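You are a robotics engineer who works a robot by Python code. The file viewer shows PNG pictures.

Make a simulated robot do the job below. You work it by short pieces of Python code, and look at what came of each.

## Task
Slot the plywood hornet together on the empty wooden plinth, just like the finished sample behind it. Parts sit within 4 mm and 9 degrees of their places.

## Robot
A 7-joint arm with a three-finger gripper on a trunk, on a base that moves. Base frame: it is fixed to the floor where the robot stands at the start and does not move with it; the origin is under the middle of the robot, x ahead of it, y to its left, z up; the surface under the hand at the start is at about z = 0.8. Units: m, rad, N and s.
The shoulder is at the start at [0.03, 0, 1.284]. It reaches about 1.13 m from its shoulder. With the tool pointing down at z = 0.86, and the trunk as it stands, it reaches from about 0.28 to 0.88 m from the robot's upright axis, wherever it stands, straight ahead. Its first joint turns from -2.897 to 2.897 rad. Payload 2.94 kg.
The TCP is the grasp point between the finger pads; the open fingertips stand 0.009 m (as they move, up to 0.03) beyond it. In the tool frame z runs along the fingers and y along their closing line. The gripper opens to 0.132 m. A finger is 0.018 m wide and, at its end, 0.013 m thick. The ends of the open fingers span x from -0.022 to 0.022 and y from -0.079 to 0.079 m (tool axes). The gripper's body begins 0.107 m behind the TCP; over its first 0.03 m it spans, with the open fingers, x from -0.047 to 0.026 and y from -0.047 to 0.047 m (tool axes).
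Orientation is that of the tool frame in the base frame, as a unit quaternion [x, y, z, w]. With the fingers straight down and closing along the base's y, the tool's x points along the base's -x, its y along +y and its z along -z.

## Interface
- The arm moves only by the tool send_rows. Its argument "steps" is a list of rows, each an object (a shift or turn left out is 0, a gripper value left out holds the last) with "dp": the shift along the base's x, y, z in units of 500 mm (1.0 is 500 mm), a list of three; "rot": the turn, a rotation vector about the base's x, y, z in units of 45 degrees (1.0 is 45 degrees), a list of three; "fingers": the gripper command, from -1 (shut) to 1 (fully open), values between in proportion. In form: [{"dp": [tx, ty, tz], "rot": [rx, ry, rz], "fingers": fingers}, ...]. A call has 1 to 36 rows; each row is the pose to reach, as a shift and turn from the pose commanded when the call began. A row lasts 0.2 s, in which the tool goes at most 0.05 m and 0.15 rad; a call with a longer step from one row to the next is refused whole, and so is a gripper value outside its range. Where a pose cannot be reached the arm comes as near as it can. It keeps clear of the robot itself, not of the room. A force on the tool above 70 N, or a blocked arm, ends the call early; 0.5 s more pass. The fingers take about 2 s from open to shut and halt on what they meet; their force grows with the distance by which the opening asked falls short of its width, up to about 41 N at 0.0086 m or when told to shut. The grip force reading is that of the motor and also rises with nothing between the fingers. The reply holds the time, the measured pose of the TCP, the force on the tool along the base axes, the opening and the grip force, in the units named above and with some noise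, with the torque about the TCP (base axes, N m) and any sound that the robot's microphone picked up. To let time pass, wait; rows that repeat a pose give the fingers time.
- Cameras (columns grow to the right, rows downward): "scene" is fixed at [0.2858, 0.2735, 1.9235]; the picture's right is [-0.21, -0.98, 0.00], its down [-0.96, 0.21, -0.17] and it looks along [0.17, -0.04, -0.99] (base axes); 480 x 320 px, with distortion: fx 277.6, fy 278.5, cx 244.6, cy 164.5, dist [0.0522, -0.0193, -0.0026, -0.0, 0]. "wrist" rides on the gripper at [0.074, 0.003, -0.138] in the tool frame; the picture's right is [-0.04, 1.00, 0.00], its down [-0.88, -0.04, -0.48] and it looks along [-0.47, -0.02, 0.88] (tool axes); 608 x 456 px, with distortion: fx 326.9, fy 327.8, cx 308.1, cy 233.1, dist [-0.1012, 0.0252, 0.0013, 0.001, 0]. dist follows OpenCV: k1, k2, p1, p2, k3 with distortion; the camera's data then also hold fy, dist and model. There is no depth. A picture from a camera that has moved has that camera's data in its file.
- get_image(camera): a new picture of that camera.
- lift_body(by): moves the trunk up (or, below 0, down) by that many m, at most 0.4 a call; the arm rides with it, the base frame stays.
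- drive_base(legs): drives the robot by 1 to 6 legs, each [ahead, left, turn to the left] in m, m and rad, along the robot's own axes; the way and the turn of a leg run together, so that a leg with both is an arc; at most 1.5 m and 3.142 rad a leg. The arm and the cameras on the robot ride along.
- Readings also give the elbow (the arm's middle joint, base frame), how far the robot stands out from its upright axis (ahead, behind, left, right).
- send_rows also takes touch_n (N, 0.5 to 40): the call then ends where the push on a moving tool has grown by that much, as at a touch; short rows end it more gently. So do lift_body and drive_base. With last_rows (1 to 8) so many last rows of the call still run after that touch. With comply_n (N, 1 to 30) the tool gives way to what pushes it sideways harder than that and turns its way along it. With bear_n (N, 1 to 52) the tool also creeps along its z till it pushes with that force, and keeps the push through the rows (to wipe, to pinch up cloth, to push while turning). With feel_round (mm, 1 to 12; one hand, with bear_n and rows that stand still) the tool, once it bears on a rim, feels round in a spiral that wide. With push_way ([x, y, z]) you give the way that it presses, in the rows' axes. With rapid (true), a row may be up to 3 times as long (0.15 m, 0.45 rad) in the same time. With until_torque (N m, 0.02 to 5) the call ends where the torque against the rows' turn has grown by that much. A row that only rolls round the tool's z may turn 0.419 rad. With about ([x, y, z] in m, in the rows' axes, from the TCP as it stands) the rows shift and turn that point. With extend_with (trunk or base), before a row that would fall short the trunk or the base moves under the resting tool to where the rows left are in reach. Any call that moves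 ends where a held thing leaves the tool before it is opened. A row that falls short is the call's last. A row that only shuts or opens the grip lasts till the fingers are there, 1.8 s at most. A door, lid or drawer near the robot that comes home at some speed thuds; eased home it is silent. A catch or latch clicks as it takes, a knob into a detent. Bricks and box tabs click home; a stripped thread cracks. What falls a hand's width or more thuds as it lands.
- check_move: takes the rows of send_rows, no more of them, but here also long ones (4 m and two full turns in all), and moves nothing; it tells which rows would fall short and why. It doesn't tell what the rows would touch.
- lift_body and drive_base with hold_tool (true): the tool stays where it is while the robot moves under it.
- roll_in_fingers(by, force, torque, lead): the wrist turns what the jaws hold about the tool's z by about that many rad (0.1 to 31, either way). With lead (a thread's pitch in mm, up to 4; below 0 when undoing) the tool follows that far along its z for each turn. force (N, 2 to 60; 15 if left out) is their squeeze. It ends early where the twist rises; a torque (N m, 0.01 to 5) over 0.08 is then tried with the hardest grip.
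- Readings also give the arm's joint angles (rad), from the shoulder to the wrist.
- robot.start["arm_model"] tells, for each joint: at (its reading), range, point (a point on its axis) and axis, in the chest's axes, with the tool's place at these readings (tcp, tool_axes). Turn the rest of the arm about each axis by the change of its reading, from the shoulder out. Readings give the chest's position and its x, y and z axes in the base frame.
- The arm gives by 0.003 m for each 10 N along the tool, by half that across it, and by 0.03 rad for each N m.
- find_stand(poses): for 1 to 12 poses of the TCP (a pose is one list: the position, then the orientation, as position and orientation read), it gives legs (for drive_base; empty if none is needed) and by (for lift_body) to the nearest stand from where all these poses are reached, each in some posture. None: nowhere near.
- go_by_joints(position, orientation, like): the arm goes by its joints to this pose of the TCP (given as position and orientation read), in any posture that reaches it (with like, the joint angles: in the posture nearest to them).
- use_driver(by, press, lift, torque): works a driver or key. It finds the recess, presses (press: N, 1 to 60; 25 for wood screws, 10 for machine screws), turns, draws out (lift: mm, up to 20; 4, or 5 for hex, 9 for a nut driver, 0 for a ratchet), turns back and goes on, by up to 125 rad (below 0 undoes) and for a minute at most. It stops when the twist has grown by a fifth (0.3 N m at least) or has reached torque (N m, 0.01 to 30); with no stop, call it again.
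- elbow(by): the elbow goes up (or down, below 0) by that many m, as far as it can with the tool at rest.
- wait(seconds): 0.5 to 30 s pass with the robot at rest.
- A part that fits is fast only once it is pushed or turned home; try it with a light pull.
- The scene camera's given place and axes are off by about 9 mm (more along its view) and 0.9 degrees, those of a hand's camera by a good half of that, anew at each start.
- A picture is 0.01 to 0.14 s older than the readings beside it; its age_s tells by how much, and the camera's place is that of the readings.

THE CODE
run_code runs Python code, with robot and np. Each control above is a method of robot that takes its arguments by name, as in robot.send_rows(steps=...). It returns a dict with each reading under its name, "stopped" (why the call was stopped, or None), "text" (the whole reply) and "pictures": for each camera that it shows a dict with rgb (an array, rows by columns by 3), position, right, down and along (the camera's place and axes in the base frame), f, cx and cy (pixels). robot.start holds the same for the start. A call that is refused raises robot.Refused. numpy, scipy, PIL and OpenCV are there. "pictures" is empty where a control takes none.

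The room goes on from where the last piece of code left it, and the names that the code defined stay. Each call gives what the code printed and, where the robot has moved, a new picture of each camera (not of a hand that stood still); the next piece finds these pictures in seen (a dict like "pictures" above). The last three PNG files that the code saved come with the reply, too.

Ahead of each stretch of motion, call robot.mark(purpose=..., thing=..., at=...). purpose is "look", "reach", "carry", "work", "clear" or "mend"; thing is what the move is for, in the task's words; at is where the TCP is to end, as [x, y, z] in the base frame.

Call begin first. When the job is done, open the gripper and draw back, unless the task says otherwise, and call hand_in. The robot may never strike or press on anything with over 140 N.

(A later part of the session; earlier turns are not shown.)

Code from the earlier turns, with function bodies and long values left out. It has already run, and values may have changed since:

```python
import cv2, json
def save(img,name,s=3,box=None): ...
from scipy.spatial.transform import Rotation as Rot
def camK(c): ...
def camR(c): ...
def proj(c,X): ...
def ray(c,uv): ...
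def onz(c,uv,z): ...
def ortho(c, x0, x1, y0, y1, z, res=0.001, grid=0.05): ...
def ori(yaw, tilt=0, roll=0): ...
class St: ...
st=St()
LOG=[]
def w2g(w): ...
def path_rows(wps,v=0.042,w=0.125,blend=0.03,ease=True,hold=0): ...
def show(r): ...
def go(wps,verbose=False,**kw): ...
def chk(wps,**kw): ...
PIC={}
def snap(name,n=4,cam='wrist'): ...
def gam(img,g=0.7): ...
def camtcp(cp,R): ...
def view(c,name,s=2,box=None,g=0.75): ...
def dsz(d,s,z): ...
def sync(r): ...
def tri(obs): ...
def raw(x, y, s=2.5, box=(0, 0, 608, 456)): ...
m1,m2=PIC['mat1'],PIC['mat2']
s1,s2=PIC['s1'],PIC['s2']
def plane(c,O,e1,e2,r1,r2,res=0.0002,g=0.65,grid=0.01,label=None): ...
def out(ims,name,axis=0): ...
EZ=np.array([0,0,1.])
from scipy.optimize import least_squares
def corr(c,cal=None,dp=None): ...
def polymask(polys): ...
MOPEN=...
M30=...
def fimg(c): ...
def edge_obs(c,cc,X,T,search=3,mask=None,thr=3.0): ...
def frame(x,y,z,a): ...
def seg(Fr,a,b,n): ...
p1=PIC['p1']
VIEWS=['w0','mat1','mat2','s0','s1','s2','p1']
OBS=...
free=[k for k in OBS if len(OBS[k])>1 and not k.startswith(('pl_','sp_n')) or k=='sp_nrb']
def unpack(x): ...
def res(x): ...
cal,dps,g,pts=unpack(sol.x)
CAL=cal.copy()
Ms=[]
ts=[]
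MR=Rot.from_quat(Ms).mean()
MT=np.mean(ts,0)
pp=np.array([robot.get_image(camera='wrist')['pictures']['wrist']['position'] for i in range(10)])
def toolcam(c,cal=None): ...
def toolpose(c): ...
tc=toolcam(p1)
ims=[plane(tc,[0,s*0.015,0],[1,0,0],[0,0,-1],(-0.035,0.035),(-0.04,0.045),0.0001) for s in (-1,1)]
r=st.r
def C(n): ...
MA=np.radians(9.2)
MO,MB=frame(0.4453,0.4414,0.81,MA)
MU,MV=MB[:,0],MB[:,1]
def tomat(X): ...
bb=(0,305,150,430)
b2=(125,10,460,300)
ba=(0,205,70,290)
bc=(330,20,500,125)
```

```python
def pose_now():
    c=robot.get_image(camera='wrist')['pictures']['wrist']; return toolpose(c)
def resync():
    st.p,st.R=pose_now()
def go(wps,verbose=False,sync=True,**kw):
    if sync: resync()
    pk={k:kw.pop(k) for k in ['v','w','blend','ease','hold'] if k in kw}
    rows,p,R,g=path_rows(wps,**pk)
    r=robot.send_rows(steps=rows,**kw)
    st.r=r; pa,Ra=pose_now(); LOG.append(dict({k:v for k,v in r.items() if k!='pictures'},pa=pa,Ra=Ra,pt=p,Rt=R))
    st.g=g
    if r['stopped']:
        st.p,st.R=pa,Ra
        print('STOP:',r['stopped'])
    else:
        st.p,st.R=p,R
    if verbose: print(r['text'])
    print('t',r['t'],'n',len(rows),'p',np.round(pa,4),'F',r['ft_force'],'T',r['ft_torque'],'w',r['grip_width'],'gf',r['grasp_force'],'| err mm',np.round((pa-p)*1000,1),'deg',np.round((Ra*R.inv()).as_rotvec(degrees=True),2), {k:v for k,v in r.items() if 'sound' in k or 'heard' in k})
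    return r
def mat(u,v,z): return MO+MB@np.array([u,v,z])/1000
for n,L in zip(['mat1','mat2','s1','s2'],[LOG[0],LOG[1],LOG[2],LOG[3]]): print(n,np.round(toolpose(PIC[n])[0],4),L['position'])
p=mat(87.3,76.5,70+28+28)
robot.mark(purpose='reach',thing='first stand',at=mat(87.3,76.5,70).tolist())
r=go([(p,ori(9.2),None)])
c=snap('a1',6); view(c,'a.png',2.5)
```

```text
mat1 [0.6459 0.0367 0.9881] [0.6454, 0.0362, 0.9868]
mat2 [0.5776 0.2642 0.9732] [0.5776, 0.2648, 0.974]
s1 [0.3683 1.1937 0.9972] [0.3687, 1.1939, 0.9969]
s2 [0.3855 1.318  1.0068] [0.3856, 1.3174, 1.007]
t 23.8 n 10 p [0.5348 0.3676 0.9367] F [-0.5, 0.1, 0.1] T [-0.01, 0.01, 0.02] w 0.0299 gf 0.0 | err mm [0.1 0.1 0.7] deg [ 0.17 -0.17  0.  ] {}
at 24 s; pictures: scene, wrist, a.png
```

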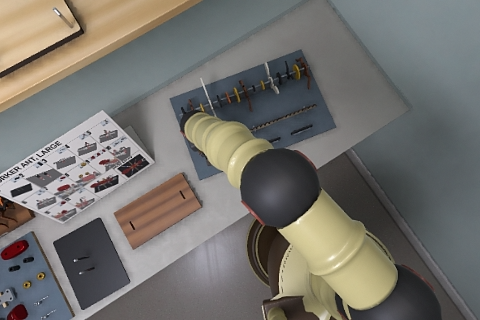

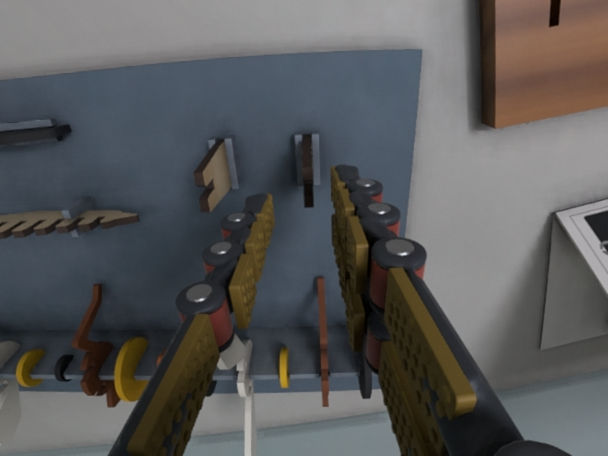

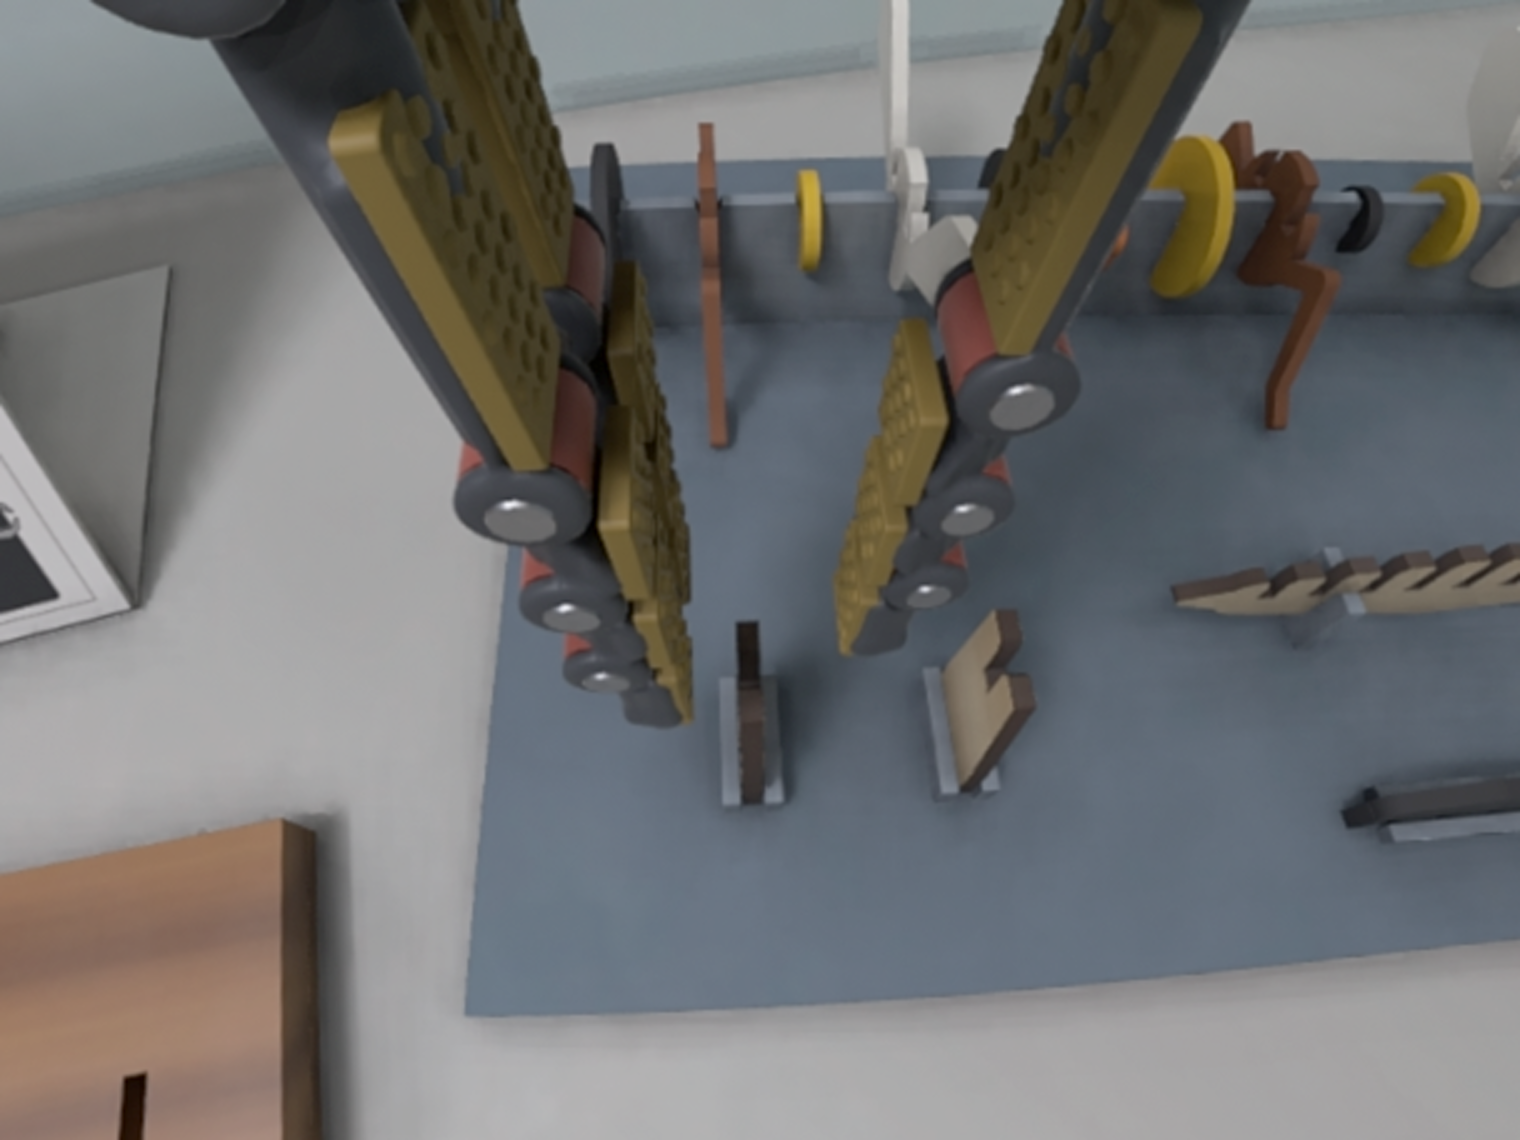

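```python
# finger tip corners seen in the open-hand picture (raw px), recovered from the rectified view
tc=toolcam(s1)
FP={'th_l':proj(tc,np.array([-7.8,-66,0.8])/1000),'th_r':proj(tc,np.array([9.5,-66,0.8])/1000),
    'ff_l':proj(tc,np.array([-25.5,66,8.8])/1000),'ff_r':proj(tc,np.array([-7.2,66,8.6])/1000),
    'nf_l':proj(tc,np.array([1.5,66,8.6])/1000),'nf_r':proj(tc,np.array([19.7,66,8.4])/1000)}
G=dict(px=0.3658,py=0.6167,pa=0.3442,sx=0.4662,sy=1.2555,sa=0.3513,pz=0.8251,L=0.299,W=0.159,us=0.1112,sl=0.0365,sw=0.0062,
       mx=0.4453,my=0.4414,ma=MA,mz=0.81,mL=0.599,mW=0.366,fz=0.0045,fy=0.066,fw=0.0177,
       hA=0.0873,hB=0.153,hv=0.056,hz=0.012,hw=0.0183,hl=0.041)
def FPl(G): return frame(G['px'],G['py'],G['pz'],G['pa'])
def FSa(G): return frame(G['sx'],G['sy'],G['pz'],G['sa'])
def FMa(G): return frame(G['mx'],G['my'],G['mz'],G['ma'])
def rect(Fr,u0,u1,v0,v1,z,nu,nv,nm):
    return {nm+'n':seg(Fr,(u0,v0,z),(u1,v0,z),nu),nm+'f':seg(Fr,(u0,v1,z),(u1,v1,z),nu),nm+'l':seg(Fr,(u0,v0,z),(u0,v1,z),nv),nm+'r':seg(Fr,(u1,v0,z),(u1,v1,z),nv)}
def edges(G):
    E={}
    E.update(rect(FPl(G),-G['L']/2,G['L']/2,-G['W']/2,G['W']/2,0,40,24,'P'))
    E.update(rect(FSa(G),-G['L']/2,G['L']/2,-G['W']/2,G['W']/2,0,40,24,'S'))
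    for s,nm in ((-1,'L'),(1,'R')):
        u=s*G['us']; F=FPl(G); a=G['sw']/2; b=G['sl']/2
        E[nm+'l']=seg(F,(u-a,-b*.85,0),(u-a,b*.85,0),8); E[nm+'r']=seg(F,(u+a,-b*.85,0),(u+a,b*.85,0),8)
        E[nm+'n']=seg(F,(u-a*.3,-b,0),(u+a*.3,-b,0),2); E[nm+'f']=seg(F,(u-a*.3,b,0),(u+a*.3,b,0),2)
    E.update(rect(FMa(G),0,G['mL'],0,G['mW'],0,60,36,'M'))
    return E
SL=['Ll','Lr','Ln','Lf']; SR=['Rl','Rr','Rn','Rf']
USE={'w0':(MOPEN,['Mn','Mr','Mf']),'mat1':(MOPEN,['Mr','Mf']),'mat2':(MOPEN,['Ml','Mf']),'s0':(MOPEN,['Pl','Pf']+SL),
     's1':(MOPEN,['Sn','Sl','Sr']),'s2':(MOPEN,['Sn','Sf','Sl','Sr']),'p1':(M30,['Pn','Pf','Pl','Pr','Mn','Ml']+SL+SR),'a1':(M30,['Mn','Ml','Mf','Pr','Pf']+SR)}
DP={}; PTS=dict(zip(free,pts))
for k in ['sl_a','sl_b','sl_c','sl_d']: PTS.pop(k)
OBS['foot1']['a1']=raw(719,447); OBS['foot2']['a1']=raw(1276,428); OBS['tail']['a1']=raw(1176,604); OBS['board_br']['a1']=raw(136,607)
def C(n): return corr(PIC[n],CAL,DP.get(n))
def bundle(search=2.5,iters=2,verbose=True):
    global CAL,G,PTS
    V=list(USE); keys=list(G); pk=list(PTS)
    for it in range(iters):
        E=edges(G); O={}
        for v in V:
            for e in USE[v][1]:
                uv,n,ok=edge_obs(PIC[v],C(v),*E[e],search=search,mask=USE[v][0],thr=4)
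                if ok.any(): O[v,e]=(uv[ok],n[ok],ok)
        G0=dict(G)
        def un(x): return x[:6],x[6:6+6*len(V)].reshape(-1,6),dict(zip(keys,x[6+6*len(V):6+6*len(V)+len(keys)])),x[6+6*len(V)+len(keys):].reshape(-1,3)
        def res(x,parts=False):
            cal,dps,g,pts=un(x); Cs={v:corr(PIC[v],cal,dps[j]) for j,v in enumerate(V)}; E=edges(g); r={}
            for (v,e),(uv,n,ok) in O.items(): r[v,e]=((proj(Cs[v],E[e][0][ok])-uv)*n).sum(1)/0.3
            r['pts']=np.concatenate([(proj(Cs[v],X)-uv)/0.5 for k,X in zip(pk,pts) for v,uv in OBS[k].items()])
            t=toolcam(s1,cal); a=g['fw']/2
            Fm={'th_l':(-a,-g['fy']),'th_r':(a,-g['fy']),'ff_l':(-.013-a,g['fy']),'ff_r':(-.013+a,g['fy']),'nf_l':(.013-a,g['fy']),'nf_r':(.013+a,g['fy'])}
            r['fing']=np.concatenate([(proj(t,np.array([*Fm[k],g['fz']]))-FP[k])/0.4 for k in Fm]+[[(g['fy']-0.066)/0.001]])
            r['prior']=np.r_[cal[:3]/0.007,cal[3:]/[0.004,0.004,0.007],(dps[:,:3]/0.0004).ravel(),(dps[:,3:]/0.0002).ravel(),[(g[k]-G0[k])/0.02 for k in keys]]
            return r if parts else np.concatenate(list(r.values()))
        x0=np.r_[CAL,np.concatenate([DP.get(v,np.zeros(6)) for v in V]),[G[k] for k in keys],np.concatenate([PTS[k] for k in pk])]
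        sol=least_squares(res,x0,loss='soft_l1',x_scale=0.001,max_nfev=25)
        CAL,dps,G,pp=un(sol.x); PTS=dict(zip(pk,pp))
        for v,d in zip(V,dps): DP[v]=d
    if verbose:
        sd=np.sqrt(np.diag(np.linalg.inv(sol.jac.T@sol.jac)))
        print('cal',np.degrees(CAL[:3]).round(3),(CAL[3:]*1000).round(2),'sd',np.degrees(sd[:3]).round(3),(sd[3:6]*1000).round(2),'cam in tool',(toolcam(s1)['position']*1000).round(1))
        print({k:round(float(v),5) for k,v in G.items()})
        for v in V: print(v,np.degrees(DP[v][:3]).round(2),(DP[v][3:]*1000).round(2),{e:(len(x),round(float(np.median(x))*.3,2),round(float(np.median(abs(x-np.median(x))))*.45,2)) for e,x in [(k[1],x) for k,x in res(sol.x,True).items() if k[0]==v]})
        print('fing',res(sol.x,True)['fing'].round(1),'pts rms',np.sqrt(np.mean(res(sol.x,True)['pts']**2)))
bundle(4,1,False); bundle(2,2)
```

```text
cal [ 0.038 -0.129  0.299] [ 3.53 -0.69 10.59] sd [0.045 0.031 0.023] [0.13 0.73 0.74] cam in tool [  68.9    6.3 -127.9]
{'px': 0.36551, 'py': 0.61947, 'pa': 0.34397, 'sx': 0.46661, 'sy': 1.25713, 'sa': 0.34977, 'pz': 0.82347, 'L': 0.29968, 'W': 0.15982, 'us': 0.10995, 'sl': 0.0366, 'sw': 0.00639, 'mx': 0.44555, 'my': 0.44365, 'ma': 0.15609, 'mz': 0.80275, 'mL': 0.60376, 'mW': 0.37597, 'fz': 0.00657, 'fy': 0.06582, 'fw': 0.0176, 'hA': 0.0873, 'hB': 0.153, 'hv': 0.056, 'hz': 0.012, 'hw': 0.0183, 'hl': 0.041}
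w0 [-0.01  0.   -0.04] [ 0.1  -0.13 -0.04] {'Mn': (33, -0.01, 0.08), 'Mr': (16, 0.23, 0.38), 'Mf': (18, 0.03, 0.08)}
mat1 [0.   0.04 0.02] [-0.1   0.07 -1.  ] {'Mr': (25, -0.04, 0.12), 'Mf': (33, -0.02, 0.12)}
mat2 [-0.01 -0.06  0.01] [0.05 0.07 0.1 ] {'Ml': (15, -0.0, 0.11), 'Mf': (42, -0.03, 0.16)}
s0 [-0.01 -0.    0.02] [-0.04 -0.01  0.08] {'Pl': (18, 0.05, 0.14), 'Pf': (21, -0.04, 0.14), 'Ll': (8, -0.16, 0.01), 'Lr': (8, 0.01, 0.03), 'Ln': (2, 0.14, 0.05), 'Lf': (2, 0.31, 0.07)}
s1 [ 0.01 -0.    0.01] [ 0.14  0.17 -0.02] {'Sn': (40, 0.04, 0.31), 'Sl': (19, -0.01, 0.1), 'Sr': (19, -0.01, 0.06)}
s2 [ 0.    0.01 -0.02] [-0.14 -0.18 -0.2 ] {'Sn': (22, 0.1, 0.34), 'Sf': (33, -0.07, 0.17), 'Sl': (4, 0.07, 0.13), 'Sr': (15, -0.04, 0.38)}
p1 [ 0.03 -0.02 -0.01] [0.86 0.71 0.74] {'Pn': (40, -0.01, 0.2), 'Pf': (17, 0.03, 0.1), 'Pl': (24, -0.06, 0.1), 'Pr': (24, 0.03, 0.11), 'Mn': (10, -0.12, 0.14), 'Ml': (25, 0.01, 0.11), 'Ll': (8, 0.05, 0.05), 'Lr': (8, 0.06, 0.05), 'Ln': (2, 0.08, 0.0), 'Lf': (2, 0.03, 0.06), 'Rl': (8, 0.04, 0.03), 'Rr': (8, -0.05, 0.1), 'Rn': (2, 0.04, 0.05), 'Rf': (2, 0.16, 0.05)}
a1 [-0.01  0.02 -0.01] [-1.27 -0.55  0.05] {'Mn': (32, 0.01, 0.13), 'Ml': (12, -0.03, 0.08), 'Mf': (31, -0.01, 0.12), 'Pr': (12, -0.01, 0.15), 'Pf': (11, -0.01, 0.22), 'Rl': (3, 0.06, 0.09), 'Rr': (3, -0.05, 0.01), 'Rf': (2, -0.09, 0.01)}
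fing [ 0.1 -0.6  0.1 -0.1  0.7  0.4  0.2  0.2  0.1  0.2 -0.5 -0.1 -0.2] pts rms 0.7835660816569625
at 24 s; pictures: none, as the robot has not moved
```

```python
print(st.r.keys()); print(st.r['text'])
if st.r['pictures']:
    c=st.r['pictures']['wrist']; print(c['position'],c['along'],c['age_s'],toolpose(c)[0],st.r['position'])
print(PIC['a1']['position'],PIC['a1']['along'],seen['wrist']['position'],seen['wrist']['age_s'])
import os; print(os.listdir('.'))
# forward kinematics from the joint readings, as a second measure of the pose
AM=robot.start['arm_model']
def fk(r):
    Rr=Rot.identity(); t=np.zeros(3); pts=[]
    for q,a0,pt,ax in zip(r['joint angles'],AM['at'],AM['point'],AM['axis']):
        pts.append(Rr.apply(pt)+t)
        Rj=Rot.from_rotvec(np.array(ax)/np.linalg.norm(ax)*(q-a0)); tj=np.array(pt)-Rj.apply(pt)
        t=t+Rr.apply(tj); Rr=Rr*Rj
    pts.append(Rr.apply(AM['tcp'])+t); A=np.array(r['chest axes']).T
    return np.array(pts)@A.T+np.array(r['chest position'])
for v in USE:
    r=PIC[v]['r']; p=toolpose(PIC[v])[0]
    print(v,'reading-cam',np.round((np.array(r['position'])-p)*1000,1),'fk-cam',np.round((fk(r)[-1]-p)*1000,1),'dp',(DP[v][3:]*1000).round(1))
```

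```text
dict_keys(['stopped', 'text', 't', 'position', 'orientation', 'ft_force', 'ft_torque', 'grip_width', 'grasp_force', 'joint angles', 'elbow', "joints allow a turn about the tool's z of", 'trunk travel left (down, up)', 'robot x, y, heading', 'stands out', 'chest position', 'chest axes', 'pictures'])
t: 23.8
position: [0.5333, 0.3671, 0.9365]
orientation: [-0.081, 0.997, 0.001, 0.001]
ft_force: [-0.5, 0.1, 0.1]
ft_torque: [-0.01, 0.01, 0.02]
grip_width: 0.0299
grasp_force: 0.0
joint angles: [-0.562, 0.33, 0.911, 1.309, 0.003, 0.585, 0.382]
elbow: [0.2986, 0.2237, 1.5263]
joints allow a turn about the tool's z of: [2.618, -3.316]
trunk travel left (down, up): [-0.347, 0.193]
robot x, y, heading: [0.0173, 0.0646, -0.016]
stands out: [0.577, 0.288, 0.367, 0.27]
chest position: [0.0224, 0.0743, 1.2831]
chest axes: [[0.9999, -0.0156, -0.0044], [0.0156, 0.9999, -0.0032], [0.0045, 0.0032, 1.0]]
[0.4614 0.3584 1.074 ] [ 0.4743  0.0594 -0.8783] [0.4614 0.3584 1.074 ] 0.02
['now.json', 'wrist.png', '.link', 'scene_c.png', '.new', 'scene_l.png', 'a.png', '.mark', 'c.png', 'scene.png', '.shown', 'printed.txt', 'pics', 'o.png', 'b.png']
w0 reading-cam [-0.5 -0.4  0.7] fk-cam [-4.1  0.4  2.1] dp [ 0.1 -0.1 -0. ]
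mat1 reading-cam [-0.5 -0.5 -1.3] fk-cam [-4.5 -0.   1.8] dp [-0.1  0.1 -1. ]
mat2 reading-cam [-0.   0.6  0.8] fk-cam [-4.8  1.3  3.5] dp [0.  0.1 0.1]
s0 reading-cam [-0.7  0.5 -0.8] fk-cam [-4.7  0.1  2.2] dp [-0.  -0.   0.1]
s1 reading-cam [ 0.4  0.2 -0.3] fk-cam [-3.2  1.7  3.8] dp [ 0.1  0.2 -0. ]
s2 reading-cam [ 0.1 -0.6  0.2] fk-cam [-5.7  0.1  3.4] dp [-0.1 -0.2 -0.2]
p1 reading-cam [1.4 0.5 0.7] fk-cam [-2.8  1.3  3.5] dp [0.9 0.7 0.7]
a1 reading-cam [-1.5 -0.5 -0.2] fk-cam [-6.1 -0.8  3.4] dp [-1.3 -0.6  0. ]
at 24 s; pictures: none, as the robot has not moved
```

```python
def setpose(c):
    if 'given' not in c: c['given']={k:np.array(c[k]) for k in ['position','right','down','along']}
    Rt=Rot.from_quat(c['r']['orientation']); R=(Rt*MR).as_matrix()
    c['position']=np.array(c['r']['position'])+Rt.apply(MT); c['right'],c['down'],c['along']=R[:,0],R[:,1],R[:,2]
for v in USE: setpose(PIC[v]); DP[v]=np.zeros(6)
import inspect
PRI=dict(r=0.0012,p=0.0003)
def bundle(search=2.5,iters=2,verbose=True,V=None):
    global CAL,G,PTS
    V=list(USE) if V is None else V; keys=list(G); pk=list(PTS)
    for it in range(iters):
        E=edges(G); O={}
        for v in V:
            for e in USE[v][1]:
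                uv,n,ok=edge_obs(PIC[v],C(v),*E[e],search=search,mask=USE[v][0],thr=4)
                if ok.any(): O[v,e]=(uv[ok],n[ok],ok)
        G0=dict(G)
        def un(x): return x[:6],x[6:6+6*len(V)].reshape(-1,6),dict(zip(keys,x[6+6*len(V):6+6*len(V)+len(keys)])),x[6+6*len(V)+len(keys):].reshape(-1,3)
        rob=lambda r: r/(1+r*r/4)**0.25
        def res(x,parts=False):
            cal,dps,g,pts=un(x); Cs={v:corr(PIC[v],cal,dps[j]) for j,v in enumerate(V)}; E=edges(g); r={}
            for (v,e),(uv,n,ok) in O.items(): r[v,e]=rob(((proj(Cs[v],E[e][0][ok])-uv)*n).sum(1)/0.4)
            r['pts']=rob(np.concatenate([(proj(Cs[v],X)-uv)/0.5 for k,X in zip(pk,pts) for v,uv in OBS[k].items() if v in Cs]))
            t=toolcam(s1,cal); a=g['fw']/2
            Fm={'th_l':(-a,-g['fy']),'th_r':(a,-g['fy']),'ff_l':(-.013-a,g['fy']),'ff_r':(-.013+a,g['fy']),'nf_l':(.013-a,g['fy']),'nf_r':(.013+a,g['fy'])}
            r['fing']=np.concatenate([(proj(t,np.array([*Fm[k],g['fz']]))-FP[k])/0.4 for k in Fm]+[[(g['fy']-0.066)/0.001]])
            r['prior']=np.r_[cal[:3]/0.007,cal[3:]/[0.004,0.004,0.007],(dps[:,:3]/PRI['r']).ravel(),(dps[:,3:]/PRI['p']).ravel(),[(g[k]-G0[k])/0.02 for k in keys]]
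            return r if parts else np.concatenate(list(r.values()))
        x0=np.r_[CAL,np.concatenate([DP.get(v,np.zeros(6)) for v in V]),[G[k] for k in keys],np.concatenate([PTS[k] for k in pk])]
        sol=least_squares(res,x0,x_scale=0.001,max_nfev=15)
        CAL,dps,G,pp=un(sol.x); PTS=dict(zip(pk,pp))
        for v,d in zip(V,dps): DP[v]=d
    if verbose:
        sd=np.sqrt(np.diag(np.linalg.inv(sol.jac.T@sol.jac))); rr=res(sol.x,True)
        print('cal',np.degrees(CAL[:3]).round(3),(CAL[3:]*1000).round(2),'sd',np.degrees(sd[:3]).round(3),(sd[3:6]*1000).round(2),'cam in tool',(toolcam(s1)['position']*1000).round(1))
        print({k:round(float(v),5) for k,v in G.items()})
        for v in V: print(v,np.degrees(DP[v][:3]).round(2),(DP[v][3:]*1000).round(2),'given-read deg',(Rot.from_matrix(camR(PIC[v]['given']))*Rot.from_matrix(camR(PIC[v])).inv()).as_rotvec(degrees=True).round(2),{k[1]:round(float(np.median(x))*.4,2) for k,x in rr.items() if k[0]==v and abs(np.median(x))>0.5})
        print('fing',rr['fing'].round(1),'pts rms',np.sqrt(np.mean(rr['pts']**2)))
bundle(3,1,False); bundle(2,2)
```

```text
cal [ 0.081 -0.098  0.34 ] [ 3.45 -0.58 10.68] sd [0.059 0.043 0.031] [0.16 0.64 0.8 ] cam in tool [  68.8    6.3 -127.9]
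{'px': 0.36535, 'py': 0.62005, 'pa': 0.34243, 'sx': 0.46635, 'sy': 1.25844, 'sa': 0.34896, 'pz': 0.82305, 'L': 0.30008, 'W': 0.1599, 'us': 0.11009, 'sl': 0.03657, 'sw': 0.0064, 'mx': 0.44516, 'my': 0.44382, 'ma': 0.15651, 'mz': 0.802, 'mL': 0.60616, 'mW': 0.37658, 'fz': 0.00655, 'fy': 0.06578, 'fw': 0.01759, 'hA': 0.0873, 'hB': 0.153, 'hv': 0.056, 'hz': 0.012, 'hw': 0.0183, 'hl': 0.041}
w0 [ 0.12  0.03 -0.03] [ 0.14  0.42 -0.08] given-read deg [0.18 0.01 0.02] {}
mat1 [-0.13 -0.04 -0.05] [ 0.06 -0.47  0.2 ] given-read deg [-0.04 -0.02 -0.11] {}
mat2 [-0.12 -0.03 -0.03] [-0.1  -0.33 -0.32] given-read deg [ 0.01  0.   -0.08] {}
s0 [-0.   -0.09  0.07] [0.22 0.06 0.21] given-read deg [0.05 0.05 0.04] {'Lf': 0.28}
s1 [0.13 0.01 0.09] [-0.1   0.35  0.17] given-read deg [ 0.08 -0.08  0.05] {}
s2 [ 0.03  0.09 -0.1 ] [-0.07 -0.35 -0.58] given-read deg [-0.15  0.14 -0.18] {'Sl': 0.36}
p1 [0.07 0.06 0.09] [-0.23  0.33  0.04] given-read deg [0.03 0.01 0.16] {'Rf': 0.22}
a1 [-0.02 -0.02 -0.06] [ 0.07 -0.02  0.36] given-read deg [ 0.04 -0.07 -0.09] {'Rf': -0.25}
fing [-0.  -0.3 -0.   0.2  0.7  0.3  0.1  0.1 -0.   0.  -0.7 -0.4 -0.2] pts rms 0.6024033557458709
at 24 s; pictures: none, as the robot has not moved
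```

```python
def upd():
    global MO,MB,MU,MV,PO,PB,PU,PV,MYAW,PYAW
    MO,MB=FMa(G); MU,MV=MB[:,0],MB[:,1]; PO,PB=FPl(G); PU,PV=PB[:,0],PB[:,1]; MYAW=np.degrees(G['ma']); PYAW=np.degrees(G['pa'])
upd()
def pl(u,v,z): return PO+PB@np.array([u,v,z])/1000
def topl(X): return np.round((np.array(X)-PO)@PB*1000,1)
a1=PIC['a1']
view(a1,'a.png',10,(180,115,335,225),0.6)
print('holder corner',tomat(tri([(C('p1'),raw(283,660,10,ba)),(C('mat2'),raw(287,722,8,bc)),(C('a1'),raw(723,805))])[0]))
print('A top nl',tomat(tri([(C('mat2'),raw(100,438,8,bc)),(C('a1'),raw(738,700))])[0]),'A top fl',tomat(tri([(C('mat2'),raw(190,115,8,bc)),(C('a1'),raw(736,622))])[0]),'A top fr',tomat(tri([(C('mat2'),raw(258,113,8,bc)),(C('a1'),raw(759,622))])[0]))
print('B top fl',tomat(tri([(C('mat2'),raw(987,99,8,bc)),(C('a1'),raw(997,612))])[0]),'B top fr',tomat(tri([(C('mat2'),raw(1057,98,8,bc)),(C('a1'),raw(1019,611))])[0]),'B top nr',tomat(tri([(C('mat2'),raw(1030,435,8,bc)),(C('a1'),raw(1035,709))])[0]))
out([plane(C('mat2'),mat(91.5,0,0),MV,EZ,(0.05,0.11),(-0.005,0.08),0.00012),plane(C('p1'),mat(85.5,0,0),MV,EZ,(0.05,0.11),(-0.005,0.08),0.00012),plane(C('a1'),mat(152,0,0),MV,EZ,(0.05,0.11),(-0.005,0.08),0.00012)],'b.png',1)
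```

```text
holder corner [78.2 55.8 17.4]
A top nl [83.7 66.2 75. ] A top fl [83.8 89.3 74.6] A top fr [89.6 89.3 74.7]
B top fl [149.8  88.6  76.1] B top fr [155.4  88.5  76.3] B top nr [155.   63.2  74.4]
at 24 s; pictures: a.png, b.png
```

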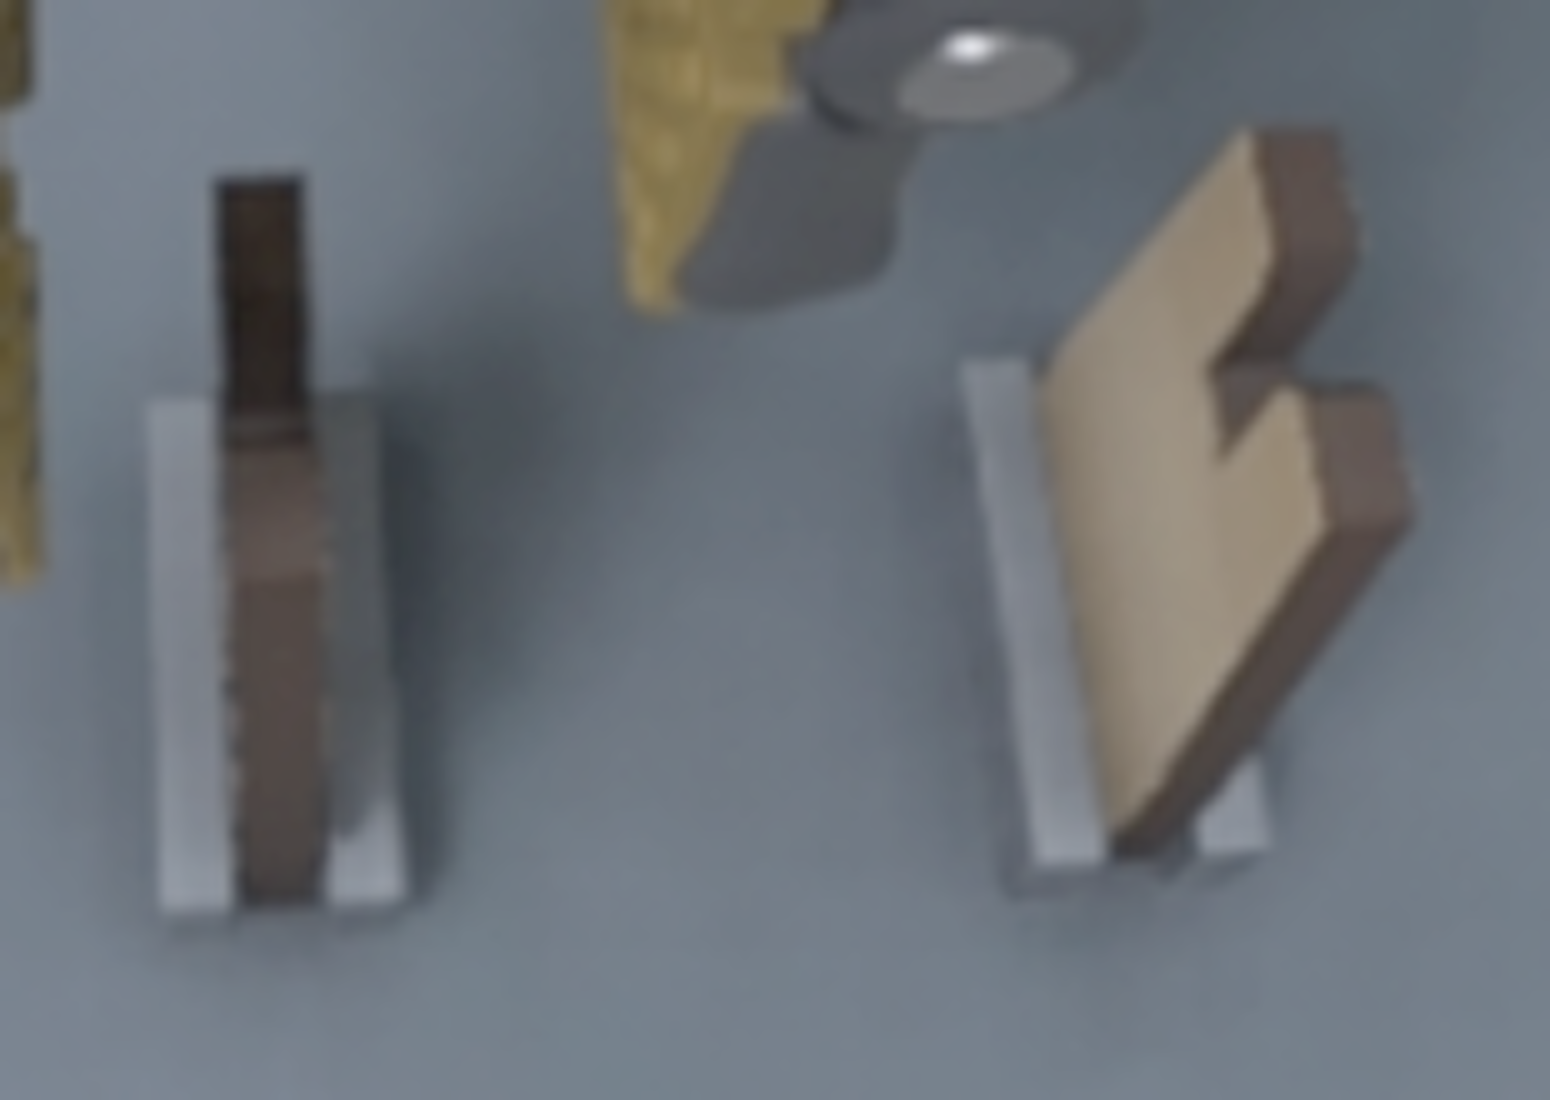

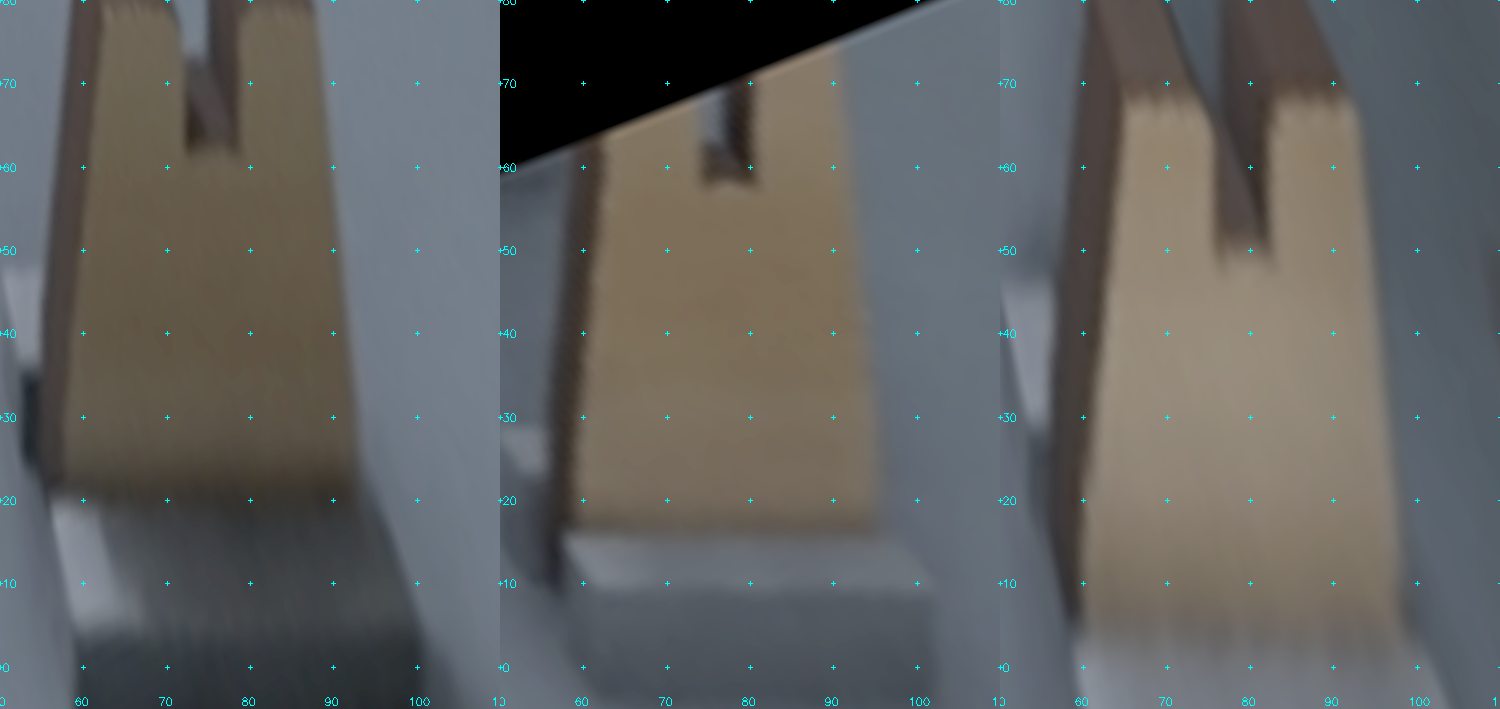

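```python
def setpose(c):
    if 'given' not in c: c['given']={k:np.array(c[k]) for k in ['position','right','down','along']}
    Rg=Rot.from_matrix(camR(c['given']))*MR.inv()
    Rt=Rot.concatenate([Rot.from_quat(c['r']['orientation']),Rg]).mean(weights=[0.6,0.4]); R=(Rt*MR).as_matrix()
    pg=c['given']['position']-Rg.apply(MT)
    c['position']=0.85*np.array(c['r']['position'])+0.15*pg+Rt.apply(MT); c['right'],c['down'],c['along']=R[:,0],R[:,1],R[:,2]
def snap(name,n=5):
    cs=[robot.get_image(camera='wrist')['pictures']['wrist'] for i in range(n)]
    c=dict(cs[-1]); c['rgb']=np.mean([i['rgb'].astype(float) for i in cs],0).round().astype(np.uint8)
    c['r']={k:v for k,v in st.r.items() if k!='pictures'}; setpose(c); PIC[name]=c; DP[name]=np.zeros(6); return c
def pose_now():
    c=dict(robot.get_image(camera='wrist')['pictures']['wrist']); c['r']=st.r; setpose(c); return toolpose(c)
def tpose(n):
    # best tool pose for a picture, after its fitted correction
    return toolpose(corr(PIC[n],np.zeros(6),DP[n]))
print('A top near',tomat(tri([(C('mat2'),raw(137,438,8,bc)),(C('a1'),raw(276,572,10,(180,115,335,225)))])[0]),'far',tomat(tri([(C('mat2'),raw(224,114,8,bc)),(C('a1'),raw(259,177,10,(180,115,335,225)))])[0]))
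print('z75',tomat(onz(C('a1'),[raw(276,572,10,(180,115,335,225)),raw(259,177,10,(180,115,335,225))],0.877)))
st.p,st.R=tpose('a1')
p=mat(86.7,76.3,75)
robot.mark(purpose='reach',thing='first stand',at=p.tolist())
r=go([(p,ori(MYAW),w2g(0.016))],sync=False,v=0.025)
c=snap('a2')
r=go([(None,None,-1)],sync=False,ease=False)
c=snap('a3'); out([cv2.resize(gam(PIC[n]['rgb'][60:300,190:430],0.6)[::-1,::-1],None,fx=3.2,fy=3.2,interpolation=cv2.INTER_CUBIC) for n in ('a2','a3')],'a.png',1)
```

```text
A top near [86.5 64.1 73.7] far [86.5 89.5 74.4]
z75 [[86.4 63.4 75. ]
 [86.5 88.9 75. ]]
t 25.3 n 5 p [0.535  0.3695 0.8783] F [-0.7, -0.5, 1.0] T [-0.01, 0.03, 0.02] w 0.0157 gf 0.0 | err mm [ 1.  -0.5  1.3] deg [ 0.15  0.04 -0.2 ] {}
t 26.5 n 1 p [0.535 0.371 0.877] F [0.0, -0.5, 0.6] T [0.0, -0.01, 0.0] w 0.0058 gf 37.0 | err mm [ 0.9  0.9 -0. ] deg [ 0.12  0.13 -0.16] {}
at 27 s; pictures: scene, wrist, a.png
```

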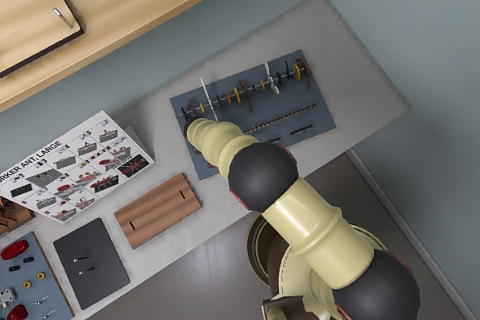

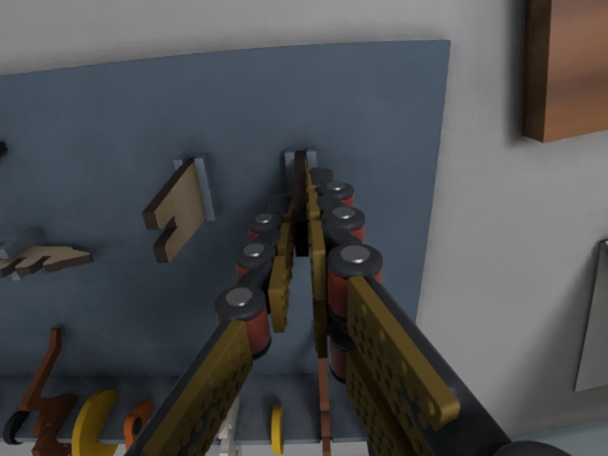

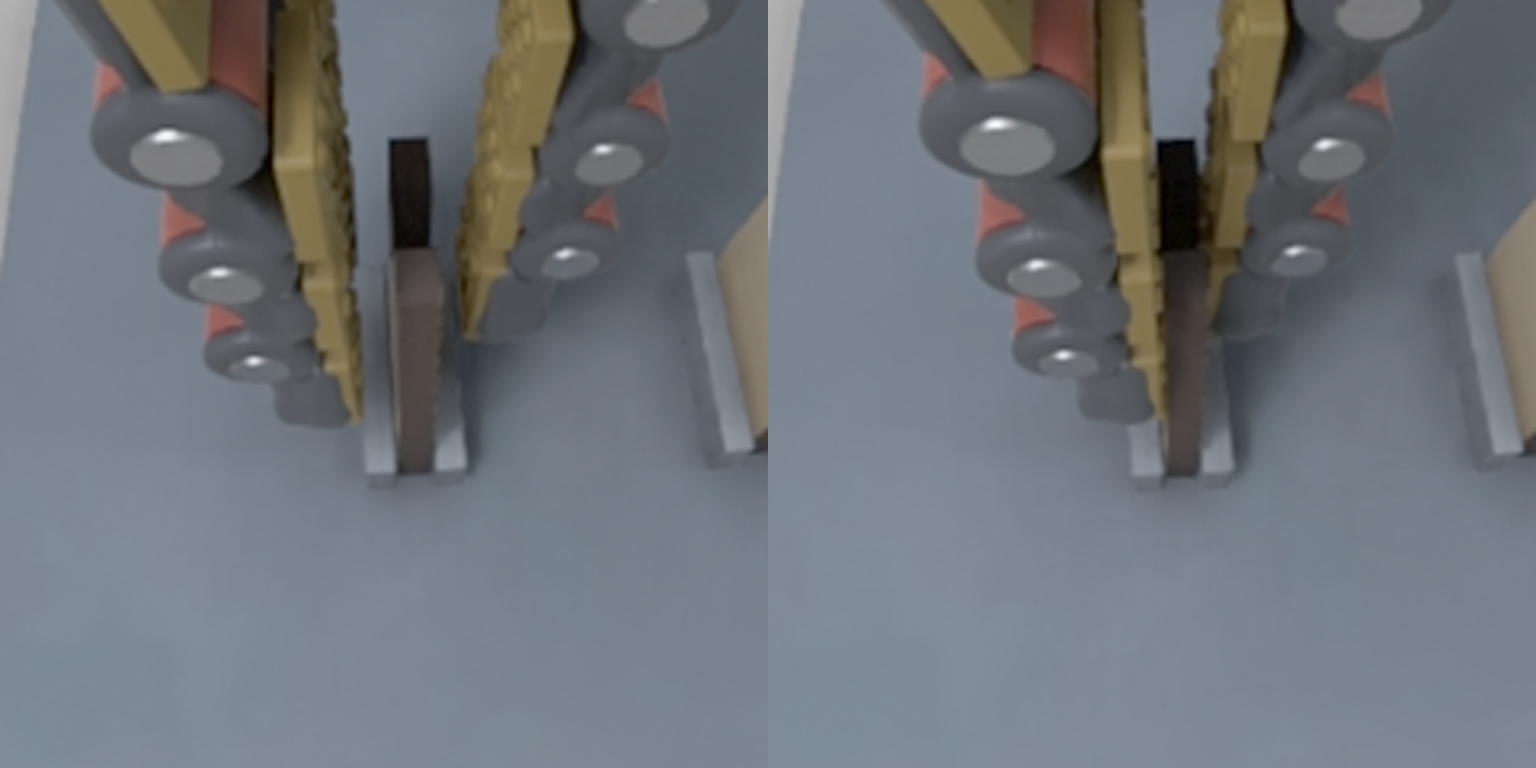

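```python
PRI=dict(r=0.0015,p=0.0005)
p0=st.p.copy(); tgt=pl(-110,0,75+8)
robot.mark(purpose='carry',thing='first stand',at=pl(-110,0,56).tolist())
r=go([(p0+[0,0,0.055],None,None),(tgt+[0,0,0.03],ori(PYAW),None),(tgt,None,None)],sync=False,blend=[0.025,0.025],v=0.04)
c=snap('a4'); view(c,'a.png',2.5); view(c,'b.png',10,(250,110,370,230),0.6)
```

```text
t 30.7 n 15 p [0.3322 0.7227 0.9068] F [0.3, -0.2, 0.9] T [-0.01, 0.05, -0.03] w 0.0058 gf 40.4 | err mm [ 3.8 -0.9  0.7] deg [-0.01 -0.05 -0.17] {}
at 31 s; pictures: scene, wrist, a.png, b.png
```

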